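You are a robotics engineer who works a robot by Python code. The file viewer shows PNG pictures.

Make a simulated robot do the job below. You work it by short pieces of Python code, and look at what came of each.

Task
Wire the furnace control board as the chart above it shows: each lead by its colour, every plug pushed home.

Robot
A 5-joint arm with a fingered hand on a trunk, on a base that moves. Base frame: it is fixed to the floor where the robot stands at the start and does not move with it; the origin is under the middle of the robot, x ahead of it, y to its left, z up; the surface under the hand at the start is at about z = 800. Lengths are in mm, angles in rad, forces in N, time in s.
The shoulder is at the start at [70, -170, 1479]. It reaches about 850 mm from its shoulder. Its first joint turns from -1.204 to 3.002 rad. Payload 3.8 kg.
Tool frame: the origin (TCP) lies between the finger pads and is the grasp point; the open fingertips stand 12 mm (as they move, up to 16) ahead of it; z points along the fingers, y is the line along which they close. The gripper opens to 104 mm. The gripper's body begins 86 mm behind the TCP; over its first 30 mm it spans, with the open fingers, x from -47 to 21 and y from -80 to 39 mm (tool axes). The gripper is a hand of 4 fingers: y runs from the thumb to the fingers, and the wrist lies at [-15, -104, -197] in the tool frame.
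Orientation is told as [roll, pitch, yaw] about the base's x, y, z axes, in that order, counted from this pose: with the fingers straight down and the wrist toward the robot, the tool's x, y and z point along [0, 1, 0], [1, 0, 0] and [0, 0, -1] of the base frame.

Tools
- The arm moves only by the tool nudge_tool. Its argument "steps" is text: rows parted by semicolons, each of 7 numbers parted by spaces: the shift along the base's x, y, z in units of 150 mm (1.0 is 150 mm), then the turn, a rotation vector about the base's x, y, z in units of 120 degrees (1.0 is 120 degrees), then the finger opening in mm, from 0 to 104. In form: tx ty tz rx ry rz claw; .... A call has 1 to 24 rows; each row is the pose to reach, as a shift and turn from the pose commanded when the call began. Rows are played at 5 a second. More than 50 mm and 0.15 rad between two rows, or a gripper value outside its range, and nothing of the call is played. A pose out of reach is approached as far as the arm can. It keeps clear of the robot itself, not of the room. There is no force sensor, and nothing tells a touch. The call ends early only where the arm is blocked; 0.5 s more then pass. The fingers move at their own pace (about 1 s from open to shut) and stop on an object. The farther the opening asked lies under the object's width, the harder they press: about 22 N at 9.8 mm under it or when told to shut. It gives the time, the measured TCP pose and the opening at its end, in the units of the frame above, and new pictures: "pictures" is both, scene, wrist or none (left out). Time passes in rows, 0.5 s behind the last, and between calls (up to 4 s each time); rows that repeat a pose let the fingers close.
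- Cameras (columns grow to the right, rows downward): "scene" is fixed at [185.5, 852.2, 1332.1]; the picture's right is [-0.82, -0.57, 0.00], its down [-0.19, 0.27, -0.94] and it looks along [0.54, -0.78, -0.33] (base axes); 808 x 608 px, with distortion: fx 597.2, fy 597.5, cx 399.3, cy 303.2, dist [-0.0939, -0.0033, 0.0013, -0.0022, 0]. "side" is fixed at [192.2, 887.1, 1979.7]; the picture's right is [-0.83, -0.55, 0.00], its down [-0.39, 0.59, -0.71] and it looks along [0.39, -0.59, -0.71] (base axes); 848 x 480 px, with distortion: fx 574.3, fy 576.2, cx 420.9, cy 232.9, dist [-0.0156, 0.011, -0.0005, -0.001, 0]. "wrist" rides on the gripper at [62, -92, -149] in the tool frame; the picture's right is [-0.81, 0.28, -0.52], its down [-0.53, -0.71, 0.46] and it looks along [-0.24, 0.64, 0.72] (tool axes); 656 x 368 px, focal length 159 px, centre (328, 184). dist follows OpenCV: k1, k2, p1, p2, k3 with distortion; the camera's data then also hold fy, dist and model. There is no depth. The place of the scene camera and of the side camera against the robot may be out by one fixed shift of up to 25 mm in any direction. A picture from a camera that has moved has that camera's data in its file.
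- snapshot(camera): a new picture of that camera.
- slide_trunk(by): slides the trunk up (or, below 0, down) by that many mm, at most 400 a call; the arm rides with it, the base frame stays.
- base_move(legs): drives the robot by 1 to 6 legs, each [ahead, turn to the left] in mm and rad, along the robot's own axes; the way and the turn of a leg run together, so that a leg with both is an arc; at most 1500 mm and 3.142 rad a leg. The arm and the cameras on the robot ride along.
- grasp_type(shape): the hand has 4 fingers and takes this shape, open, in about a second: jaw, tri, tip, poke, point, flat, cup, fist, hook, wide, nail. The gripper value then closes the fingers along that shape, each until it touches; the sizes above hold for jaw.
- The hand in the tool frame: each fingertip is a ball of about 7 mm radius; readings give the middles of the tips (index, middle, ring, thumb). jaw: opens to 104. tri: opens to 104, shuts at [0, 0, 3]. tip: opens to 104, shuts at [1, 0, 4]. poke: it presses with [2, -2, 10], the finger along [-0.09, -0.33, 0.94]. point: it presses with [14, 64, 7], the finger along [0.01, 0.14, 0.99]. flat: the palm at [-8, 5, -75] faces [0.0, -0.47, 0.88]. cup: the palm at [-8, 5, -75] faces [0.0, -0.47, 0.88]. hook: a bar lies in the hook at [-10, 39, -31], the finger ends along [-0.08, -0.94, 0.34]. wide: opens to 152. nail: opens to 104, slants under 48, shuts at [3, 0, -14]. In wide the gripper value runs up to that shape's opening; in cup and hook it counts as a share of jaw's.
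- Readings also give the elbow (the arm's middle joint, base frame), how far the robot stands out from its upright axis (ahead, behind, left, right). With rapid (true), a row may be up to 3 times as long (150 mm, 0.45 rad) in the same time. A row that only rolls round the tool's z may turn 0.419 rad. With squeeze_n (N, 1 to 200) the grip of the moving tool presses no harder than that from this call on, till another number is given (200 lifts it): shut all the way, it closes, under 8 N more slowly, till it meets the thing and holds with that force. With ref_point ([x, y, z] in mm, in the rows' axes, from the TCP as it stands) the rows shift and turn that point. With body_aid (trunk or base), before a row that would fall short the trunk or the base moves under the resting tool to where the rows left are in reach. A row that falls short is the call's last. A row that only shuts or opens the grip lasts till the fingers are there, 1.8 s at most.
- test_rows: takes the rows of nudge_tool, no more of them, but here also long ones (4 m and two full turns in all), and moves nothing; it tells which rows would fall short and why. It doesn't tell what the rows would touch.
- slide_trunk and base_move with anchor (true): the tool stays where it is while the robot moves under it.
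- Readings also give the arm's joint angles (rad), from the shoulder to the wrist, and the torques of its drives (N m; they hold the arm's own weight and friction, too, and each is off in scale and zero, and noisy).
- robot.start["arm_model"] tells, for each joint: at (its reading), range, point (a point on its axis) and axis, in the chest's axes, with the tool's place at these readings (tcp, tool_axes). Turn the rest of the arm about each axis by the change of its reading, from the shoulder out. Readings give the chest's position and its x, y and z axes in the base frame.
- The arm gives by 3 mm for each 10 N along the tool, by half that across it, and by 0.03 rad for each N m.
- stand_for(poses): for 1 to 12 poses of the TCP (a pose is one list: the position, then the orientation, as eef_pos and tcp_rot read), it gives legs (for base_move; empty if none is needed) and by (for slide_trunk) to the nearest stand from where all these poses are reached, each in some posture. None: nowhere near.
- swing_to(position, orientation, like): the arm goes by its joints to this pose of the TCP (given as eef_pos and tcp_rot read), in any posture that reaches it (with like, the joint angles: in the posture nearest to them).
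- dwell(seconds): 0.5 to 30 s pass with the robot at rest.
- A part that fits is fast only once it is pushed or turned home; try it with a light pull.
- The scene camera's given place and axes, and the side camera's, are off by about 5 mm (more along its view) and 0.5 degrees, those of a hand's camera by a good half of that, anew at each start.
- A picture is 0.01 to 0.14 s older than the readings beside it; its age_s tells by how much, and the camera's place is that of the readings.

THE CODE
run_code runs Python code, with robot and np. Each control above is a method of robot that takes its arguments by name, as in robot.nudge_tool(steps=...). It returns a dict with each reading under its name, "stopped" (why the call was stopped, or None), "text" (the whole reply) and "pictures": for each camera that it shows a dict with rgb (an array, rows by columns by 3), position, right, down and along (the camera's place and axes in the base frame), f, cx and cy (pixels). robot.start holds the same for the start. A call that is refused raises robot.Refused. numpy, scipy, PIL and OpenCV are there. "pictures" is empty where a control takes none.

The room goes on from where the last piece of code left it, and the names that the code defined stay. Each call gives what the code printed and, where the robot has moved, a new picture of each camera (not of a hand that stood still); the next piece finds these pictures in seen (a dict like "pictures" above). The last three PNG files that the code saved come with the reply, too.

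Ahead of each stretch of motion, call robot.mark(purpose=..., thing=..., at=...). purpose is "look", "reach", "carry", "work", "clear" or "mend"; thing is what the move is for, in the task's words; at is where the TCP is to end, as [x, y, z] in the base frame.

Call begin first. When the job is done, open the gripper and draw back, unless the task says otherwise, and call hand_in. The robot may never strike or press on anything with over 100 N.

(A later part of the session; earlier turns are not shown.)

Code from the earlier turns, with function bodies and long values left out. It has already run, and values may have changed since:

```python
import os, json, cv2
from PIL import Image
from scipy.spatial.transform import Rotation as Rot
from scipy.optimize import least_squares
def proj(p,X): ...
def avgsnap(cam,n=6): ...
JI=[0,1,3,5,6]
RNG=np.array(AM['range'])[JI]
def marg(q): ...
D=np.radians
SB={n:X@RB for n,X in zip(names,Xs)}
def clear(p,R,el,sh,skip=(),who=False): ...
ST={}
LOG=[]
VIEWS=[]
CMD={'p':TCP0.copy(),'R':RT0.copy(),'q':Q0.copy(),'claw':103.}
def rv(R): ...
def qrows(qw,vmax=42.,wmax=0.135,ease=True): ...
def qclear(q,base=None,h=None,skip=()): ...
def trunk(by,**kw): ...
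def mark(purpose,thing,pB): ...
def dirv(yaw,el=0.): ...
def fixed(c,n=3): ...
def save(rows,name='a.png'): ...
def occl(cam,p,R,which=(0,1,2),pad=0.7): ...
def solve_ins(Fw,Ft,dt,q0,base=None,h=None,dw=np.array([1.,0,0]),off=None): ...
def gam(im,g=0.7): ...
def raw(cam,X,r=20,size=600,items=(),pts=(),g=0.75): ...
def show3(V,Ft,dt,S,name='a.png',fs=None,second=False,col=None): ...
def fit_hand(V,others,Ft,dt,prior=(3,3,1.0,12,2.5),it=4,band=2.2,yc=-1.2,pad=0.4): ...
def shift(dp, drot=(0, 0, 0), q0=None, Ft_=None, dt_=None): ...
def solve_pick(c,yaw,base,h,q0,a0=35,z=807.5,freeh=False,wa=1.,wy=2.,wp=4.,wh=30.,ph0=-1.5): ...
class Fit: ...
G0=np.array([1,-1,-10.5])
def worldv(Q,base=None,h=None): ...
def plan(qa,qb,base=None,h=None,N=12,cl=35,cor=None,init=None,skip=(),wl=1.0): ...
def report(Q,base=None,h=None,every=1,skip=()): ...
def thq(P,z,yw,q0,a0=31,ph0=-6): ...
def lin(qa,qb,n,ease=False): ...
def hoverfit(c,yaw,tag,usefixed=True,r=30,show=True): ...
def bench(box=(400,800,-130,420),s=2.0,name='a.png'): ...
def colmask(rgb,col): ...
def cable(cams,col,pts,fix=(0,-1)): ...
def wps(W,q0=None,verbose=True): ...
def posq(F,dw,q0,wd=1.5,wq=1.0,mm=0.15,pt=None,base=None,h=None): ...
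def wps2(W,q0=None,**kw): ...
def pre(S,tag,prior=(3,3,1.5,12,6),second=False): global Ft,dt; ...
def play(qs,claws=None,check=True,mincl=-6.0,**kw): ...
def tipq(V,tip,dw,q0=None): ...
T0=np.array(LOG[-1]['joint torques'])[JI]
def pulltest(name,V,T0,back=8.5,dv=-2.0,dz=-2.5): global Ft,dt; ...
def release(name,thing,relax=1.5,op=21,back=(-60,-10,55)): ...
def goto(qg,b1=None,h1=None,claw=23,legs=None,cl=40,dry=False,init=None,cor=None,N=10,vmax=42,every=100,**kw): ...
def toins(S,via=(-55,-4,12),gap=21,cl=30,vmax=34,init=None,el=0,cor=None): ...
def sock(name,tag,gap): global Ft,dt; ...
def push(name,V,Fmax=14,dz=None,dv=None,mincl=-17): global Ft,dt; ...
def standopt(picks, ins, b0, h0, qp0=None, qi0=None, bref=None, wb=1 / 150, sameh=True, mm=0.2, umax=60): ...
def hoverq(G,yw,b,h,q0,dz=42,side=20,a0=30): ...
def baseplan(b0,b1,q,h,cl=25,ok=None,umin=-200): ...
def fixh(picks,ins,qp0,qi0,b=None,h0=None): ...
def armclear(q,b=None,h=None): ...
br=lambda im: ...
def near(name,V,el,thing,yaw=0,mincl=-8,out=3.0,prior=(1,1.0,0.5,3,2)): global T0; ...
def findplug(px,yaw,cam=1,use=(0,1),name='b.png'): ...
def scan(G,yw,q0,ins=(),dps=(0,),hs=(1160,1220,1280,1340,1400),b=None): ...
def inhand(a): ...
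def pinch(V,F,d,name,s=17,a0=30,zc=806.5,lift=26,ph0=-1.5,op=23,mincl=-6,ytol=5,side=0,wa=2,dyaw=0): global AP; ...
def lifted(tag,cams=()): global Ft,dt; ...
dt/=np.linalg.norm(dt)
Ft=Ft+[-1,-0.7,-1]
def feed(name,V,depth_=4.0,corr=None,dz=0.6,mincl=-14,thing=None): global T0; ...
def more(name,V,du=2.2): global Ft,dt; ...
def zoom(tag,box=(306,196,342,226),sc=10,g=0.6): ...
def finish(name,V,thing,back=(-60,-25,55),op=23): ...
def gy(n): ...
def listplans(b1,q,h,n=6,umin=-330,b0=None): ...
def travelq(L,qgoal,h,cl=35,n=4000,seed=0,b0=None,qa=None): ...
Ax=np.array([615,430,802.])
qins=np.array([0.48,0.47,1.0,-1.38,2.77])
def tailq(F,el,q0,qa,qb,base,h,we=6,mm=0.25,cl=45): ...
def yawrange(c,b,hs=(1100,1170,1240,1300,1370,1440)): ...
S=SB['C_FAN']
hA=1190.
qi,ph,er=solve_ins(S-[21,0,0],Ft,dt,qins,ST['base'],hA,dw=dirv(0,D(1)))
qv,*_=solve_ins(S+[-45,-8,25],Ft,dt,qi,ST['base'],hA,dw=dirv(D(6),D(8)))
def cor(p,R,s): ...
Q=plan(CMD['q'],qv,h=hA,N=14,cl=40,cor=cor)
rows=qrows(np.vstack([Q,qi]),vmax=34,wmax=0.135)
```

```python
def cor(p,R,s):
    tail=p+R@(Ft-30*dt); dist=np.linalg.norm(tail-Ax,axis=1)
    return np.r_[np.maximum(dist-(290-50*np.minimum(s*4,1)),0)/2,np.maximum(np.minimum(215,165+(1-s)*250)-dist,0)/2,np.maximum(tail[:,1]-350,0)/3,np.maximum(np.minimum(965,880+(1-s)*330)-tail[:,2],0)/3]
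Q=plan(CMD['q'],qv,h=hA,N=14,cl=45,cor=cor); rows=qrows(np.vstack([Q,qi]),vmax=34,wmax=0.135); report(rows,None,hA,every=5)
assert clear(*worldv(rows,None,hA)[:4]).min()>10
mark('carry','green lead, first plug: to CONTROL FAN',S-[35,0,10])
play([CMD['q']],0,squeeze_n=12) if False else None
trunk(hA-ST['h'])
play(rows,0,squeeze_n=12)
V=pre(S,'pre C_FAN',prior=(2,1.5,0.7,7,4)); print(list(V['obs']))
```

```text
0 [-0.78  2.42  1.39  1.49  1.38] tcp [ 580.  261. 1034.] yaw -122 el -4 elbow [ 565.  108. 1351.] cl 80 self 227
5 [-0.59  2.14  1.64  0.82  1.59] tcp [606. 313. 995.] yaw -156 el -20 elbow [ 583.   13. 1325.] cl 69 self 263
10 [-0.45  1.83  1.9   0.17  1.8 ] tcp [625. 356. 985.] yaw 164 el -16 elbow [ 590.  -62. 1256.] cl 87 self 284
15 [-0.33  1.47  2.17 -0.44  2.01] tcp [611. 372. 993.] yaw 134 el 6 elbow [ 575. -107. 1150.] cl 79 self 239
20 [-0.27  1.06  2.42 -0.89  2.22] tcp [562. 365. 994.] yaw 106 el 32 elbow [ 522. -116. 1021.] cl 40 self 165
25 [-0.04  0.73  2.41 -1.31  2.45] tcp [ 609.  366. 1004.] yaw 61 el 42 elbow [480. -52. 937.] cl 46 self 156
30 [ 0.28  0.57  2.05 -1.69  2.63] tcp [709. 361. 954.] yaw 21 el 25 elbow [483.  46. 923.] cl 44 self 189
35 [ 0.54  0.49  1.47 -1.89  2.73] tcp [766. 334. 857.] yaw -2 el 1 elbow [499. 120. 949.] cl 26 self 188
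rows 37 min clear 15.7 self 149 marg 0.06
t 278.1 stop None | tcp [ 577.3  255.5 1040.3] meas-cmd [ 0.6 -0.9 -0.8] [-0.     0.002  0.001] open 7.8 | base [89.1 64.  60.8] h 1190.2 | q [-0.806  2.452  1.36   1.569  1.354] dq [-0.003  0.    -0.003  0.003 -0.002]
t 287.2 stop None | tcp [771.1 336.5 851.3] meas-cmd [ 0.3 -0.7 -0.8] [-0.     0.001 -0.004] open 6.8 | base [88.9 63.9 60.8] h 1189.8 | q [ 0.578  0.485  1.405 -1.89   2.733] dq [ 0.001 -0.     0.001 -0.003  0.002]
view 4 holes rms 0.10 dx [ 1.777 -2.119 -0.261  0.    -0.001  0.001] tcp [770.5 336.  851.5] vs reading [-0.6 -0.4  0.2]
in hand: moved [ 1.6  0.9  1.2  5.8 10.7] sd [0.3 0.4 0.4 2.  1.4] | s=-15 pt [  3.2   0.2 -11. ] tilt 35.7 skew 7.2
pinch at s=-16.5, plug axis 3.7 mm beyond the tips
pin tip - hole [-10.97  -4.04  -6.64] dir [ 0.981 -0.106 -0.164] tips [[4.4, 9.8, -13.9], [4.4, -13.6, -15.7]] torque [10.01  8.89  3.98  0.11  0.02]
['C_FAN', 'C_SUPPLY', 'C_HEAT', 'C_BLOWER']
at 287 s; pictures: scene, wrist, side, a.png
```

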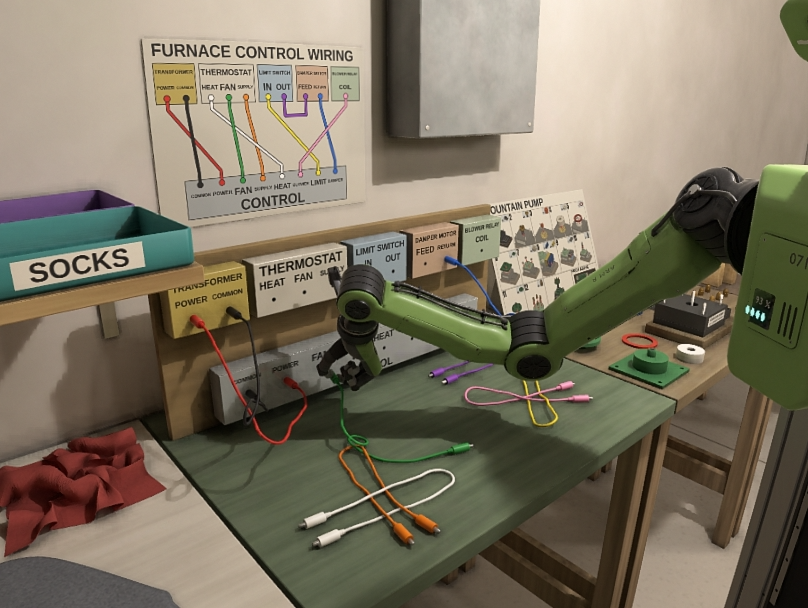

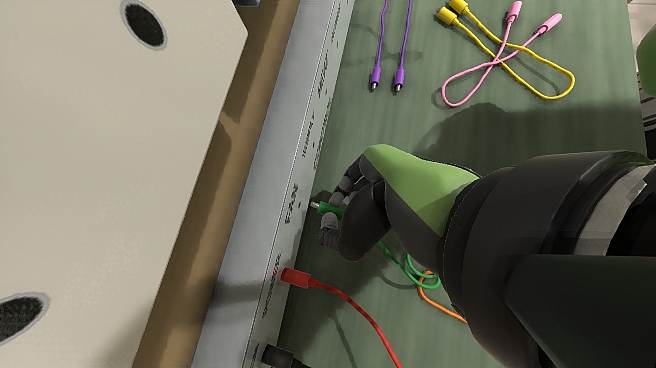

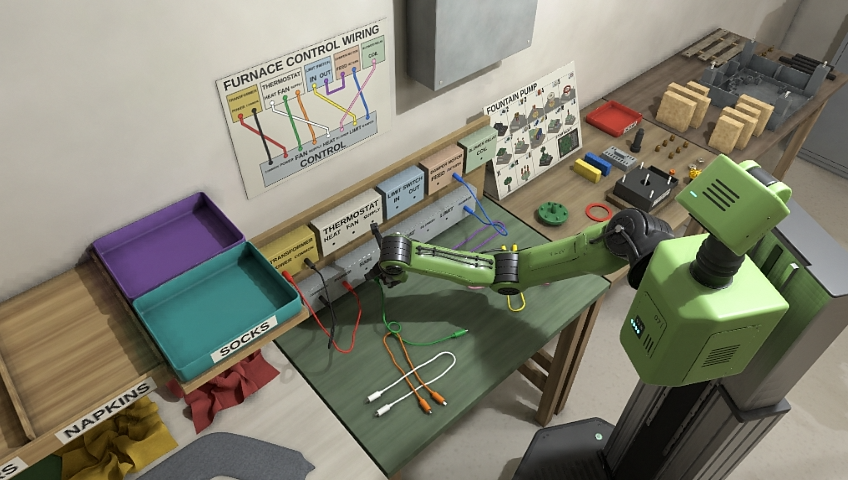

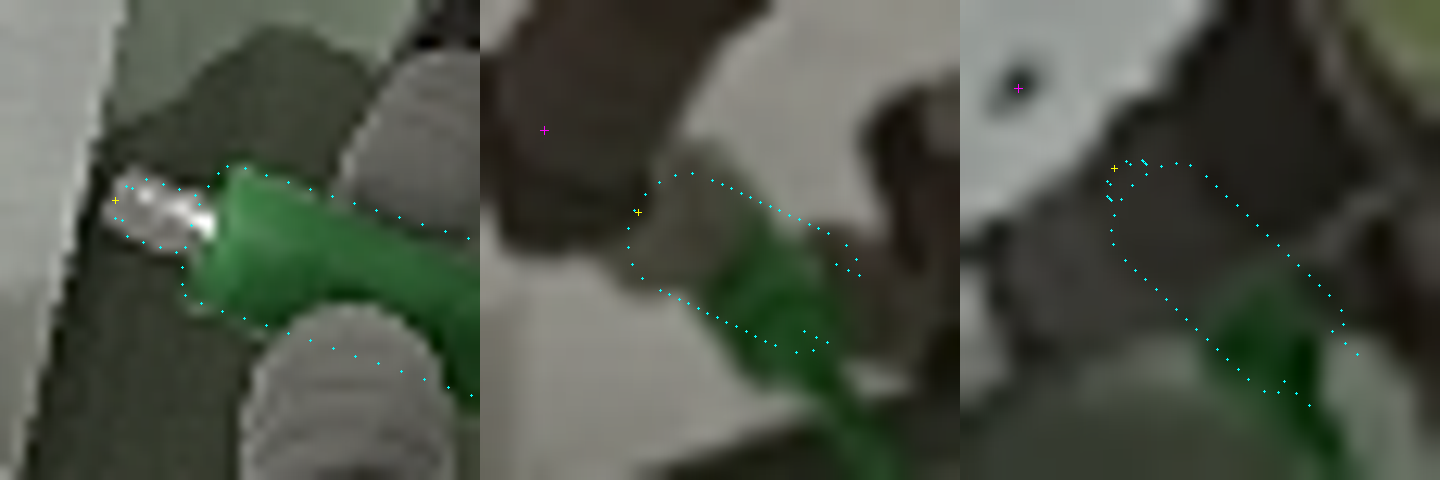

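```python
import io,contextlib
def multifit(V,fs,tilts=(10,17,24,31),skews=(0,7),prior=(2,1.5,0.7,8,8),s0=0):
    out=[]
    for a in tilts:
        for sk in skews:
            F_,d_=inhand(a); d_=d_+[0,np.sin(D(sk)),0]; d_/=np.linalg.norm(d_); F_=G0+(15+s0)*d_
            with contextlib.redirect_stdout(io.StringIO()):
                F_,d_=fit_hand(V,fs,F_,d_,prior=prior); F_,d_=fit_hand(V,fs,F_,d_,prior=prior)
            Fw,dw=V['tp']+V['tR']@F_,V['tR']@d_; c=[]
            for cm in [V['cam']]+fs:
                r=Fit(cm,Fw,dw,band=2.2,excl=occl(cm,V['tp'],V['tR'],pad=0.4)).res(Fw,dw); c.append(round(float(np.mean(np.sqrt(1+r*r)-1)),3) if len(r) else None)
            print(a,sk,'->',(F_-15*d_).round(1),'tilt %.1f skew %.1f'%(np.degrees(np.arctan2(d_[2],d_[0])),np.degrees(np.arcsin(d_[1]))),c); out.append((F_,d_))
    return out
fs=[fixed('scene',8),fixed('side',8)]; o=multifit(V,fs)
Ft,dt=o[2]; show3(V,Ft,dt,S,fs=fs,second=True);
```

```text
10 0 -> [  2.1  -1.  -11.2] tilt 14.0 skew -2.1 [0.452, 0.171, 0.171]
10 7 -> [  1.6   0.6 -10.1] tilt 22.5 skew 10.0 [0.472, 0.114, 0.179]
17 0 -> [  2.1  -1.  -11.1] tilt 14.8 skew -1.5 [0.465, 0.168, 0.173]
17 7 -> [  2.1  -1.  -11.2] tilt 14.0 skew -2.1 [0.453, 0.171, 0.17]
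24 0 -> [  1.9  -0.6 -10.6] tilt 19.5 skew 1.3 [0.455, 0.161, 0.198]
24 7 -> [  1.9  -0.5 -10.5] tilt 20.1 skew 1.4 [0.456, 0.167, 0.2]
31 0 -> [  1.9  -0.7 -10.6] tilt 20.2 skew 1.8 [0.451, 0.168, 0.197]
31 7 -> [  1.9  -0.5 -10.5] tilt 20.0 skew 1.4 [0.454, 0.165, 0.2]
pin tip - hole [-12.43  -4.18   3.2 ] dir [ 0.961 -0.164  0.223] tips [[4.4, 9.8, -13.9], [4.4, -13.6, -15.7]] torque [10.01  8.89  3.98  0.11  0.02]
at 287 s; pictures: a.png
```

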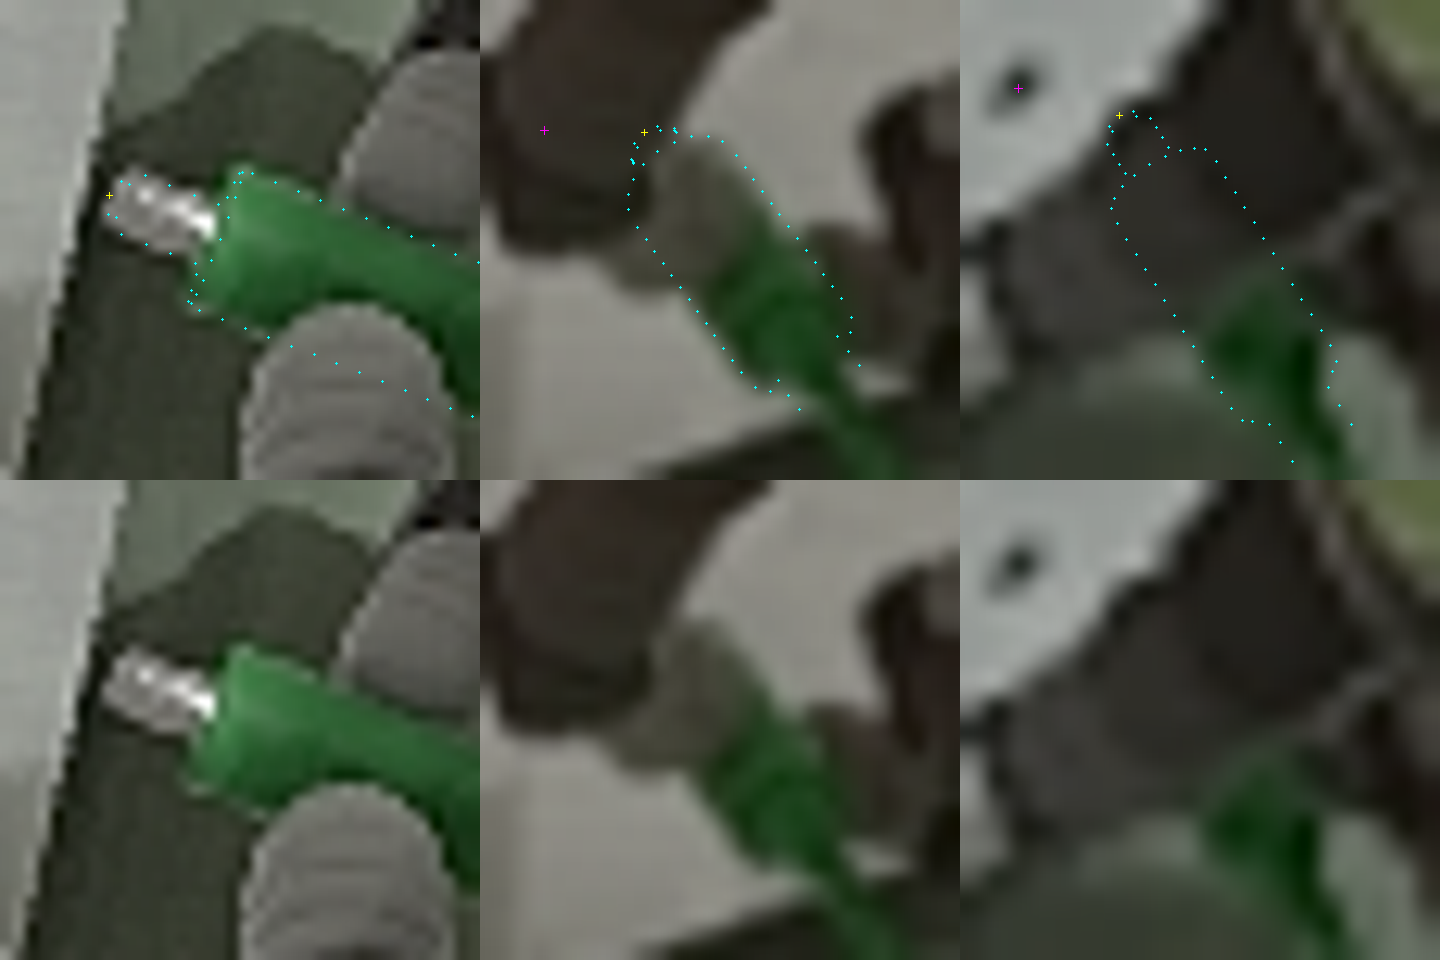

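```python
def overl(V,fs,cands,name='a.png'):
    rows=[]
    X=V['tp']+V['tR']@G0
    for F_,d_ in cands:
        Fw,dw=V['tp']+V['tR']@F_,V['tR']@d_; print('tip-hole',(Fw+10*dw-S).round(1),dw.round(3))
        rows.append([raw(c,X+o_*np.array([1.,0,0]),r=rr,size=480,items=[(Fw,dw)],g=0.6) for c,o_,rr in((V['cam'],8,19),(fs[0],-5,14),(fs[1],-5,10))])
    save(rows,name)
def mk(Gp,a,sk,s=15):
    d_=np.array([np.cos(D(a))*np.cos(D(sk)),np.sin(D(sk)),np.sin(D(a))*np.cos(D(sk))]); return np.array(Gp,float)+s*d_,d_
overl(V,fs,[o[1],mk([1.8,-0.2,-10.8],20,6)])
```

```text
tip-hole [-12.3  -7.5  -4. ] [ 0.964 -0.264  0.004]
tip-hole [-12.3  -6.3  -1.2] [ 0.97  -0.229  0.078]
at 287 s; pictures: a.png
```

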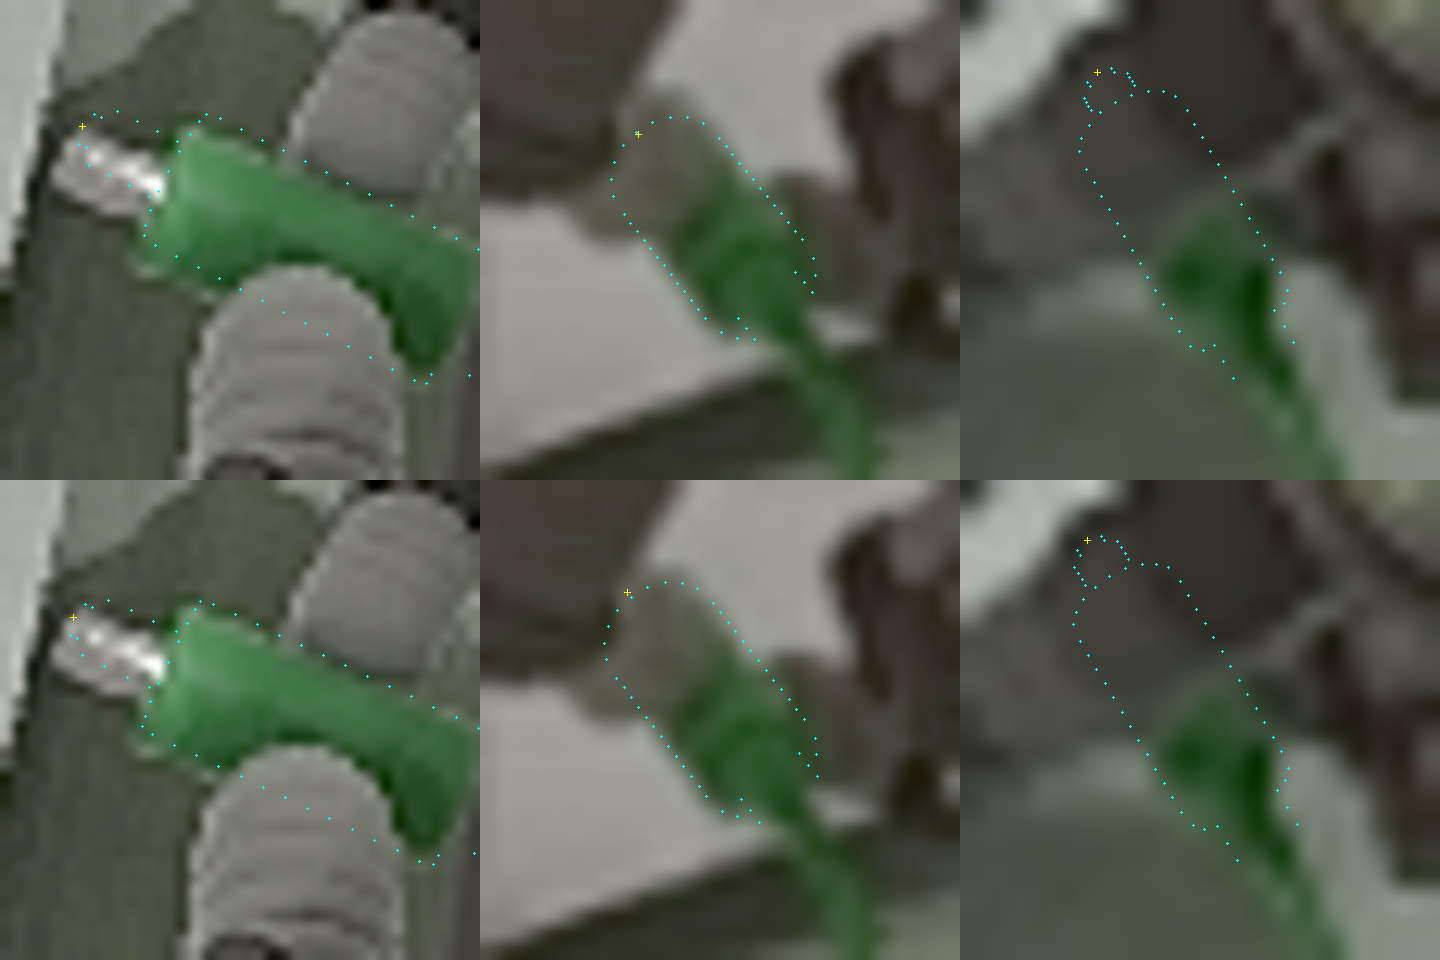

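```python
w=avgsnap('wrist',14)['rgb']; c=dict(V['cam']); c['rgb']=w
vv={v['tag']:v for v in VIEWS}
def z2(rgb,box=(308,197,332,219),sc=24,g=0.7,m=Image.NEAREST):
    im=Image.fromarray(gam(rgb,g)).crop(box); return np.array(im.resize((im.size[0]*sc,im.size[1]*sc),m))
A_=z2(w); ims=[A_]
for a,sk in ((8,-5),(14.5,-1.5)):
    F_,d_=mk([2.1,-1.0,-11.2],a,sk); Fw,dw=V['tp']+V['tR']@F_,V['tR']@d_; e1=np.cross(dw,[0,0,1.]);e1/=np.linalg.norm(e1);e2=np.cross(dw,e1);t=np.linspace(0,6.28,40)[:,None]; im=z2(w,m=Image.BICUBIC).copy()
    for C_,r_ in ((Fw,6.25),(Fw,2.7),(Fw+7.1*dw,2.7),(Fw-12*dw,6.25)):
        for p_ in proj(c,C_+r_*(np.cos(t)*e1+np.sin(t)*e2)): cv2.circle(im,tuple(np.round((p_-[308,197]+.5)*24).astype(int).tolist()),2,(255,255,0),-1)
    ims.append(im); print(a,(Fw+10*dw-S).round(1))
save([ims])
```

```text
8 [-13.4  -4.4   6.5]
14.5 [-12.5  -4.3   3.4]
at 287 s; pictures: a.png
```

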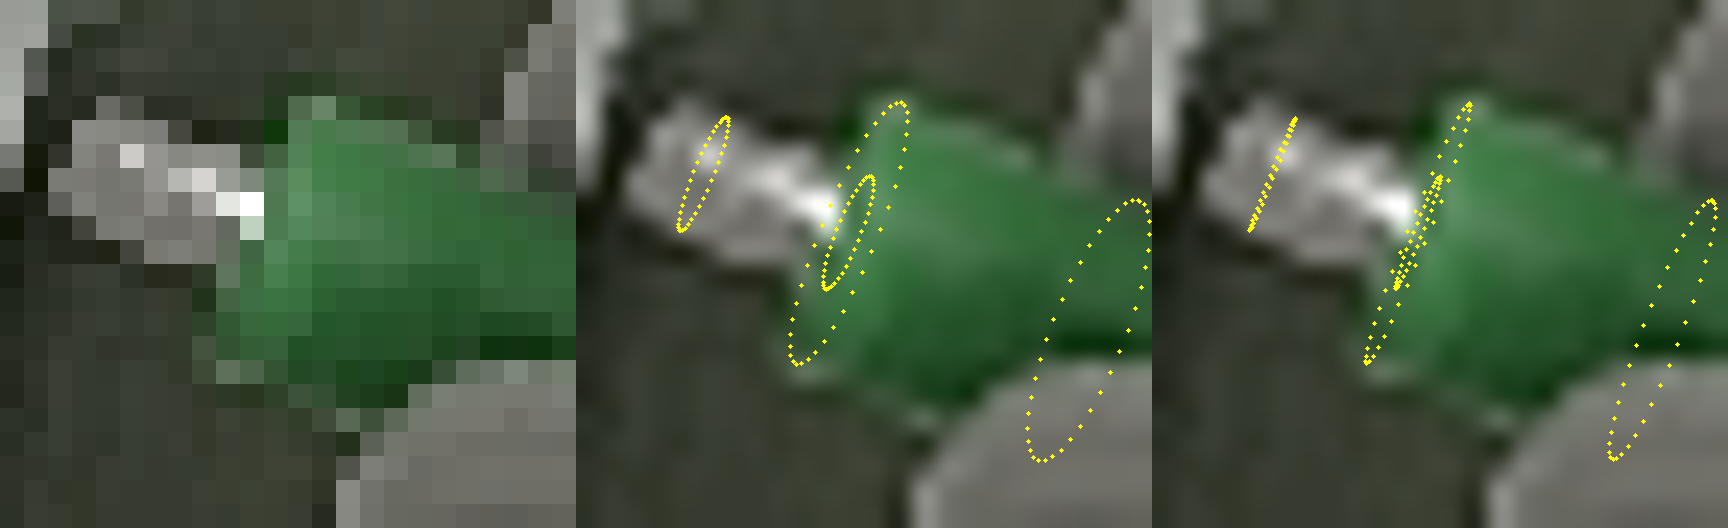

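```python
show3(V,Ft,dt,S,second=True)
```

```text
pin tip - hole [-12.43  -4.18   3.2 ] dir [ 0.961 -0.164  0.223] tips [[4.4, 9.8, -13.9], [4.4, -13.6, -15.7]] torque [10.01  8.89  3.98  0.11  0.02]
at 287 s; pictures: a.png
```

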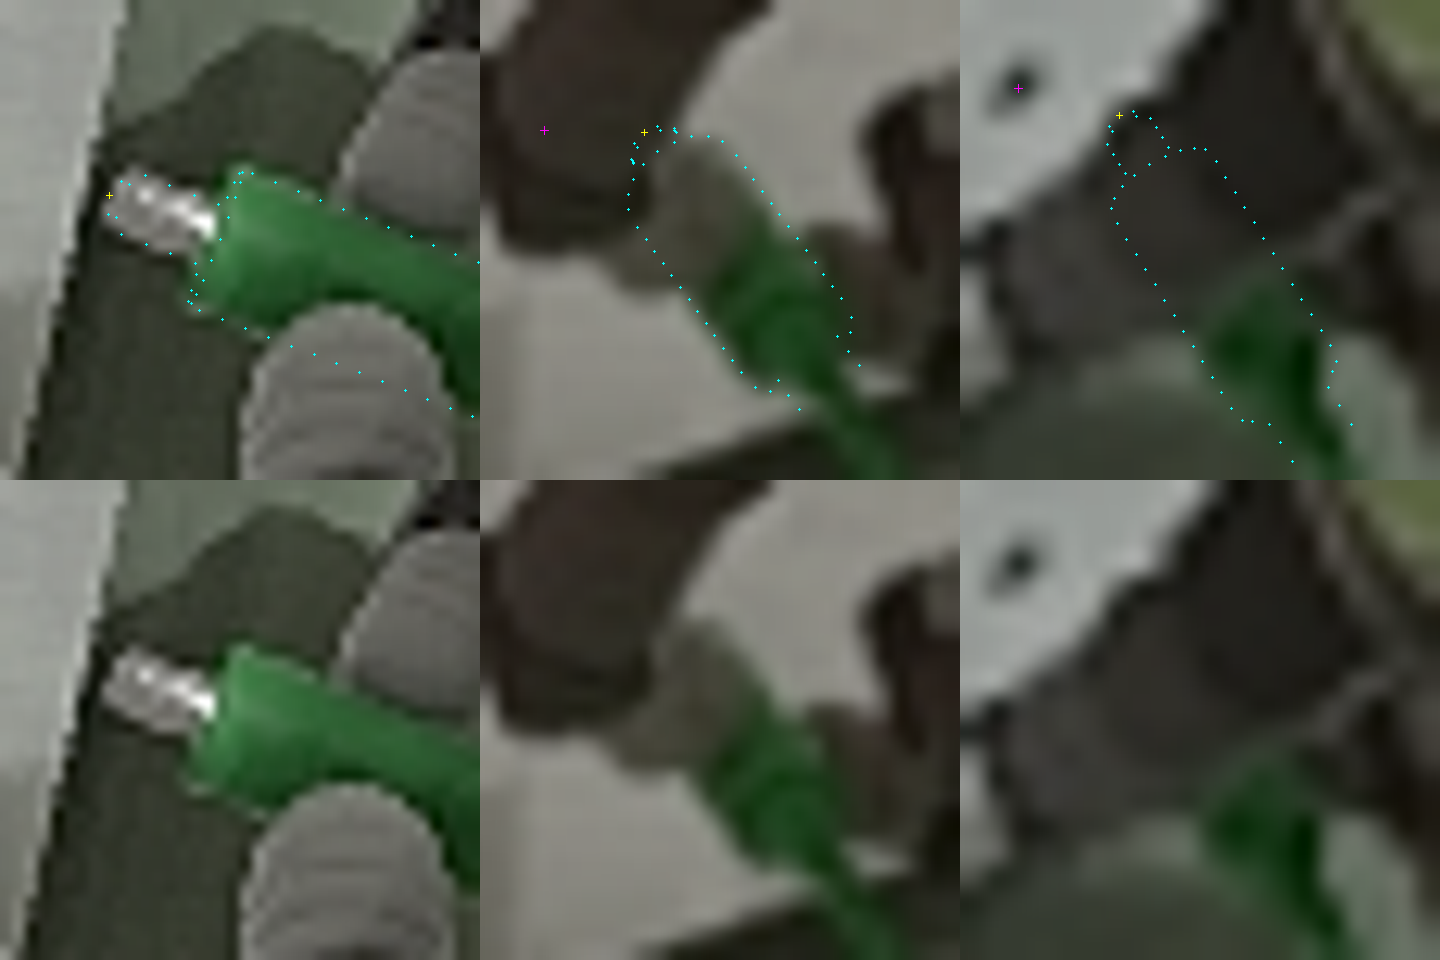

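```python
dw0=V['tR']@dt; ax=np.cross(dw0,[1,0,0]); ax/=np.linalg.norm(ax); print(dw0,ax,np.degrees(np.arccos(dw0[0])))
for a in (0,2,4,6):
    dw=Rot.from_rotvec(ax*D(a)).apply(dw0)
    try:
        q=tipq(V,S+[-3,0,0],dw); q2=tipq(V,S+[10,-3,5],dw); print(a,dw.round(2),q.round(2),qclear(q),q2.round(2),qclear(q2))
    except Exception as e: print(a,e)
print('camera to face',S[0]-V['cam']['position'][0], V['cam']['position'])
```

```text
[ 0.961 -0.164  0.223] [-0.     0.806  0.592] 16.056207982757655
0 [ 0.96 -0.16  0.22] [ 0.6   0.49  1.35 -1.85  2.72] ((7.3, 30, 'upper'), 188) [ 0.63  0.5   1.3  -1.83  2.7 ] ((-6.0, 30, 'upper'), 192)
2 [ 0.97 -0.14  0.2 ] [ 0.62  0.48  1.32 -1.87  2.68] ((1.4, 30, 'upper'), 189) [ 0.66  0.5   1.27 -1.85  2.66] ((-11.8, 30, 'upper'), 192)
4 [ 0.98 -0.12  0.17] [ 0.65  0.48  1.29 -1.89  2.65] ((-4.2, 30, 'upper'), 190) [ 0.68  0.5   1.24 -1.87  2.62] ((-17.4, 30, 'upper'), 193)
6 [ 0.98 -0.1   0.14] [ 0.67  0.48  1.26 -1.91  2.61] ((-9.7, 30, 'upper'), 191) [ 0.7   0.5   1.21 -1.89  2.59] ((-22.8, 30, 'upper'), 195)
camera to face 49.399165471835545 [ 753.683  331.064 1037.101]
at 287 s; pictures: none, as the robot has not moved
```

```python
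V=near('C_FAN',V,11.5,'green lead: plug into C_FAN',yaw=-8.2,prior=(1,1.0,0.5,3,2))
fs=show3(V,Ft,dt,S,second=True)
```

```text
[ 0.62  0.48  1.32 -1.87  2.68] ((2.2, 30, 'upper'), 189)
t 288.3 stop None | tcp [781.5 339.  848.1] meas-cmd [ 1.9 -1.7 -1.1] [-0.    -0.002  0.001] open 6.8 | base [89.  64.  60.8] h 1189.8 | q [ 0.616  0.487  1.332 -1.869  2.684] dq [-0.003  0.002  0.007 -0.002  0.001]
view 1 holes rms 0.01 dx [ 0.191 -0.647  0.313 -0.001 -0.    -0.   ] tcp [780.1 339.2 849.1] vs reading [-1.4  0.2  1. ]
in hand: moved [ 0.1 -0.3 -0.   0.6  0.2] sd [0.3 0.6 0.4 2.1 1.7] | s=-15 pt [  2.2  -1.  -11.4] tilt 15.5 skew -1.3
pinch at s=-14.6, plug axis 3.9 mm beyond the tips
pin tip - hole [-2.16 -0.33  0.54] dir [ 0.972 -0.136  0.192] tips [[2.8, 10.5, -14.3], [4.4, -13.6, -15.7]] torque [10.54  8.38  4.25  0.06  0.03]
holes ['C_SUPPLY']
pin tip - hole [-2.16 -0.33  0.54] dir [ 0.972 -0.136  0.192] tips [[2.8, 10.5, -14.3], [4.4, -13.6, -15.7]] torque [10.54  8.38  4.25  0.06  0.03]
at 288 s; pictures: scene, wrist, side, a.png
```

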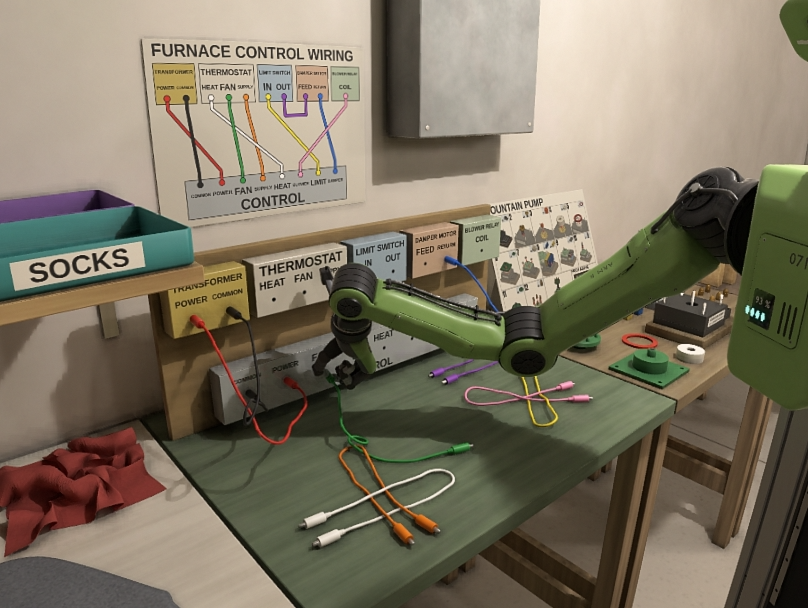

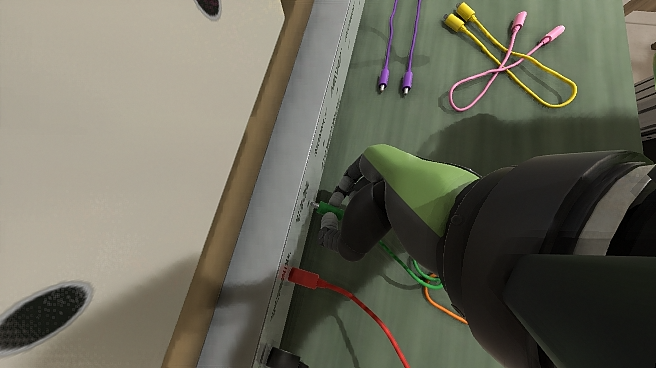

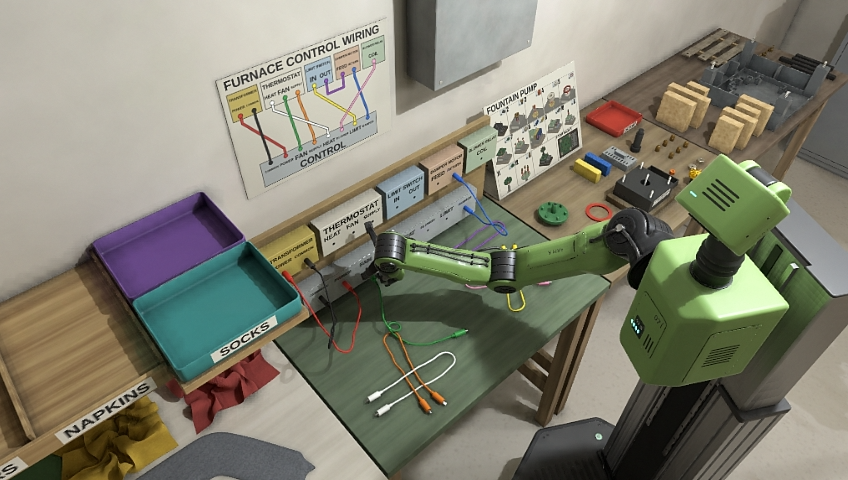

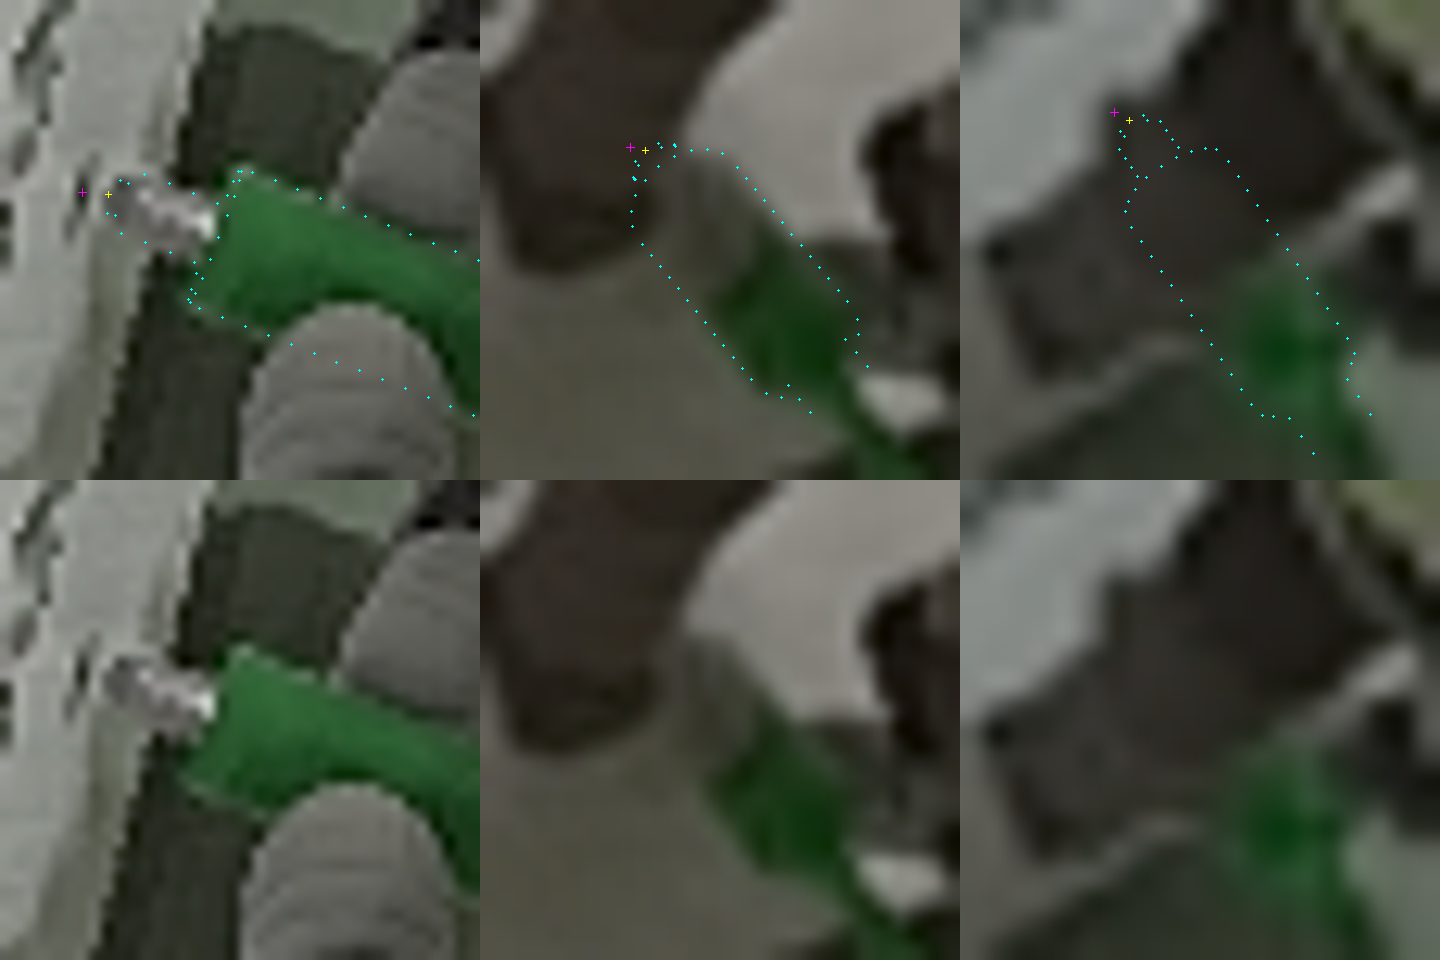

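```python
def feed2(name,V,depth_=4.0,corr=None,mincl=-16,thing=None,k=0.62):
    global T0
    S=SB[name]; dw=V['tR']@dt; tip=V['tp']+V['tR']@(Ft+10*dt); e=S-tip if corr is None else np.array(corr,float)
    lv=25*np.array([0,dw[1],dw[2]])
    if thing: mark('work',thing,S-[13,0,9]); T0=np.array(LOG[-1]['joint torques'])[JI]
    e0=e*[0,1,1]; U=np.array([1.,0,0])
    P=[e0+U*u_ for u_ in ([min(0.4*e[0],1.0)] if e[0]<4.5 else [0.45*e[0],e[0]-1.5])]
    P+=[e+1.5*U+0.05*lv, e+3.4*U+0.25*lv+[0,0,0.3], e+(depth_+1.4)*U+k*lv+[0,0,0.6]]
    play([shift(p) for p in P],mincl=mincl); return sock(name,'feed',10-depth_)
V=feed2('C_FAN',V)
```

```text
t 289.6 stop None | tcp [786.9 338.8 851.8] meas-cmd [-0.4 -0.6  0.2] [-0.002  0.004  0.001] open 6.9 | base [88.9 64.4 60.8] h 1188.8 | q [ 0.635  0.494  1.3   -1.866  2.67 ] dq [-0.003  0.     0.004 -0.007  0.   ]
view 0 holes rms 0.00 dx [0. 0. 0. 0. 0. 0.] tcp [786.2 338.8 850.1] vs reading [-0.7  0.  -1.7]
gap 5.4 yaw 0.7 pitch 6.8 [ 1.4 -0.2] sd [0.2 0.7 1.8]
camera to face 28 in tool [  3.    0.  -12.5] [ 0.91 -0.12  0.39]
force [ 5.  -0.5  0.3] [[3.3, 9.9, -12.9], [3.2, -14.1, -15.8]]
at 290 s; pictures: scene, wrist, side, a.png
```

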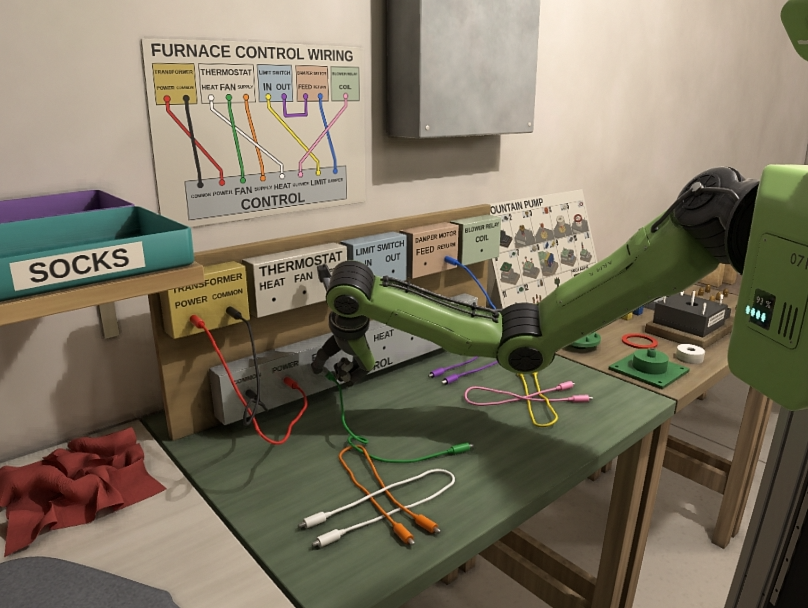

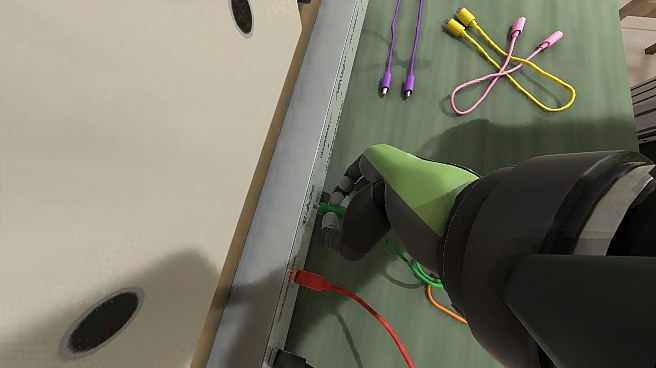

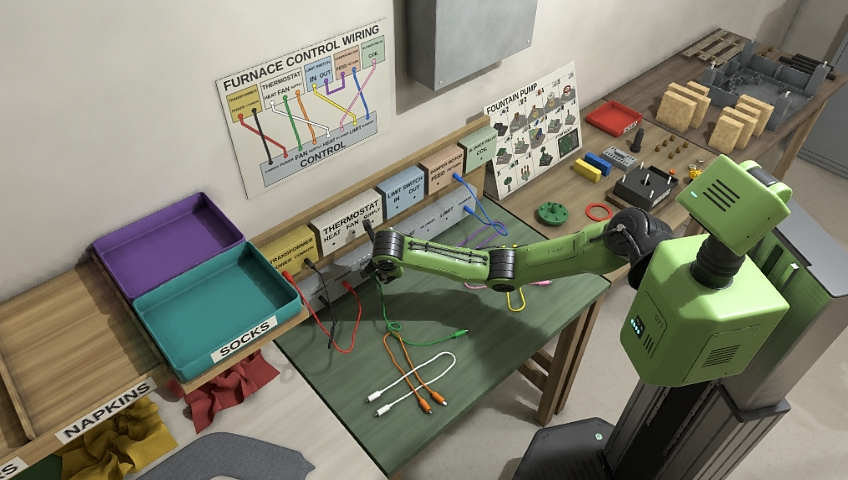

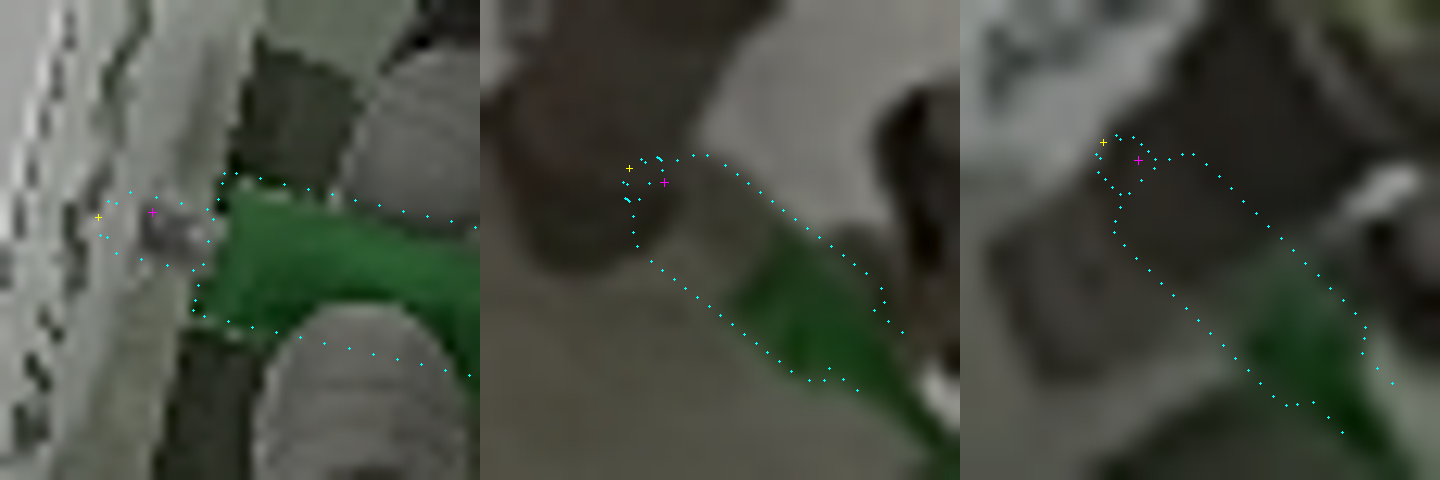

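```python
def push(name,V,Fmax=14,dz=None,dv=None,mincl=-17,backp=0):
    global Ft,dt
    Ft,dt=V['tR'].T@(V['Fw']-V['tp']),V['tR'].T@V['dw']; du=V['gap']+max(Fmax-V['f'][0],1.5)*0.55
    dz=np.clip(V['dw'][2],-0.02,0.12)*20+0.2*du if dz is None else dz; dv=np.clip(V['dw'][1],-0.08,0.08)*10+0.05*du if dv is None else dv; print('push',np.round([du,dv,dz],1))
    y=V['tR'][:,1]; rv=y*np.sign(np.cross(y,[1.,0,0])[2])*D(backp); cp=np.cross(rv,15*V['dw'])
    qs=[shift(np.array([du*a,dv*b,dz*b])+cp*b,rv*b) for a,b in((0.2,0.55),(0.5,0.8),(0.8,0.95),(1,1))]
    play(qs,mincl=mincl,squeeze_n=200); V=sock(name,'push',1.0); V['dv'],V['dz']=dv,dz; return V
V=push('C_FAN',V,Fmax=12.5,dv=-0.3,dz=3.8,backp=2.2)
```

```text
push [ 9.5 -0.3  3.8]
t 290.8 stop None | tcp [794.3 337.7 855.3] meas-cmd [-2.8 -1.4 -0.5] [-0.003  0.005 -0.   ] open 5.8 | base [88.7 64.4 60.8] h 1188.8 | q [ 0.634  0.503  1.302 -1.834  2.695] dq [-0.004 -0.001  0.01  -0.011  0.002]
view 1 holes rms 0.00 dx [-0.252 -0.863  0.705 -0.    -0.    -0.   ] tcp [792.6 339.  856.7] vs reading [-1.7  1.2  1.4]
gap 0.4 yaw 5.9 pitch 3.8 [2.2 0.1] sd [0.3 0.8 2.3]
camera to face 28 in tool [ 0.4  3.  -9.7] [ 0.85 -0.17  0.5 ]
force [11.9  1.4  2. ] [[3.3, 9.9, -12.9], [2.6, -11.1, -16.3]]
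at 291 s; pictures: scene, wrist, side, a.png
```

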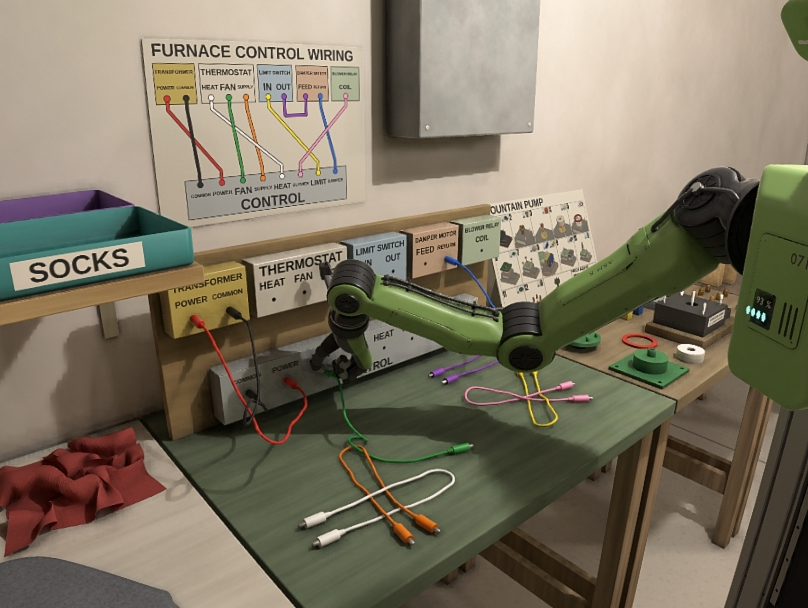

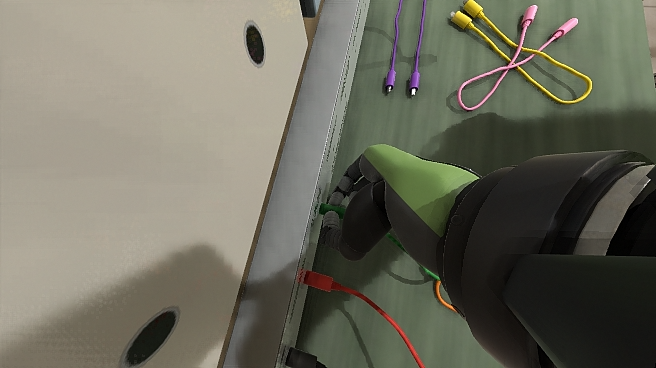

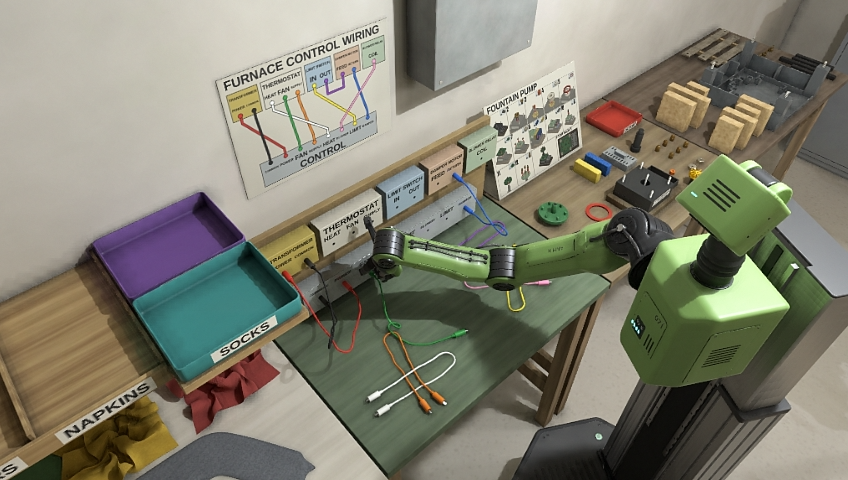

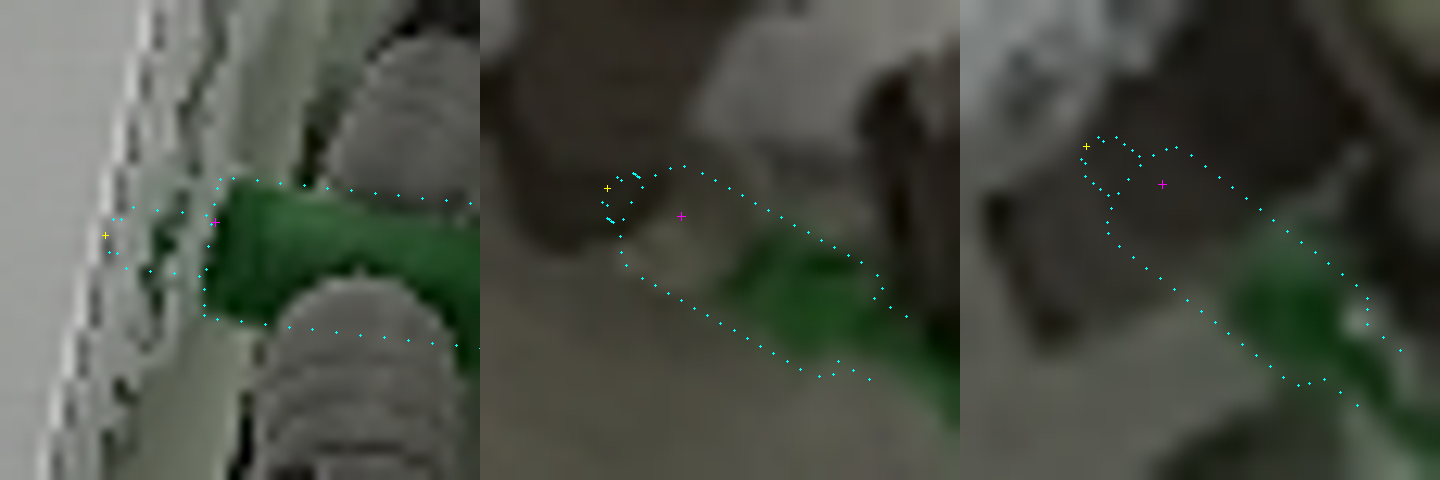

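```python
V=finish('C_FAN',V,'green lead: plug in C_FAN',back=(-70,-30,55))
```

```text
t 291.8 stop None | tcp [791.1 336.6 853.7] meas-cmd [ 1.2 -1.5 -0.3] [-0.001  0.002  0.002] open 5.7 | base [90.1 64.3 60.8] h 1189.7 | q [ 0.62   0.501  1.326 -1.841  2.702] dq [ 0.005  0.002 -0.004  0.001 -0.003]
view 2 holes rms 0.03 dx [ 0.497 -1.243 -0.68  -0.001 -0.001  0.   ] tcp [791.1 336.7 853.9] vs reading [-0.   0.1  0.2]
gap 0.2 yaw -2.5 pitch -0.1 [-0.1 -0. ] sd [0.2 0.8 1.8]
pull force [-3.4  1.6 -0.8]
t 294.6 stop None | tcp [721.6 306.8 906.4] meas-cmd [ 1.2 -1.5 -0.3] [-0.002 -0.004  0.002] open 23.8 | base [89.6 64.6 60.8] h 1189.7 | q [ 0.248  0.593  1.986 -1.859  2.854] dq [-0.003  0.004  0.002  0.002  0.001]
view 8 holes rms 0.04 dx [-0.053 -1.852  0.03   0.001 -0.001 -0.001] tcp [720.6 305.9 906.7] vs reading [-1.  -0.9  0.3]
gap 0.1 yaw -2.1 pitch 1.0 [-0.2  0.2] sd [0.3 0.6 1. ]
camera to face 150 in tool [16.4 22.2 79.6] [0.76 0.25 0.6 ]
at 295 s; pictures: scene, wrist, side, a.png
```

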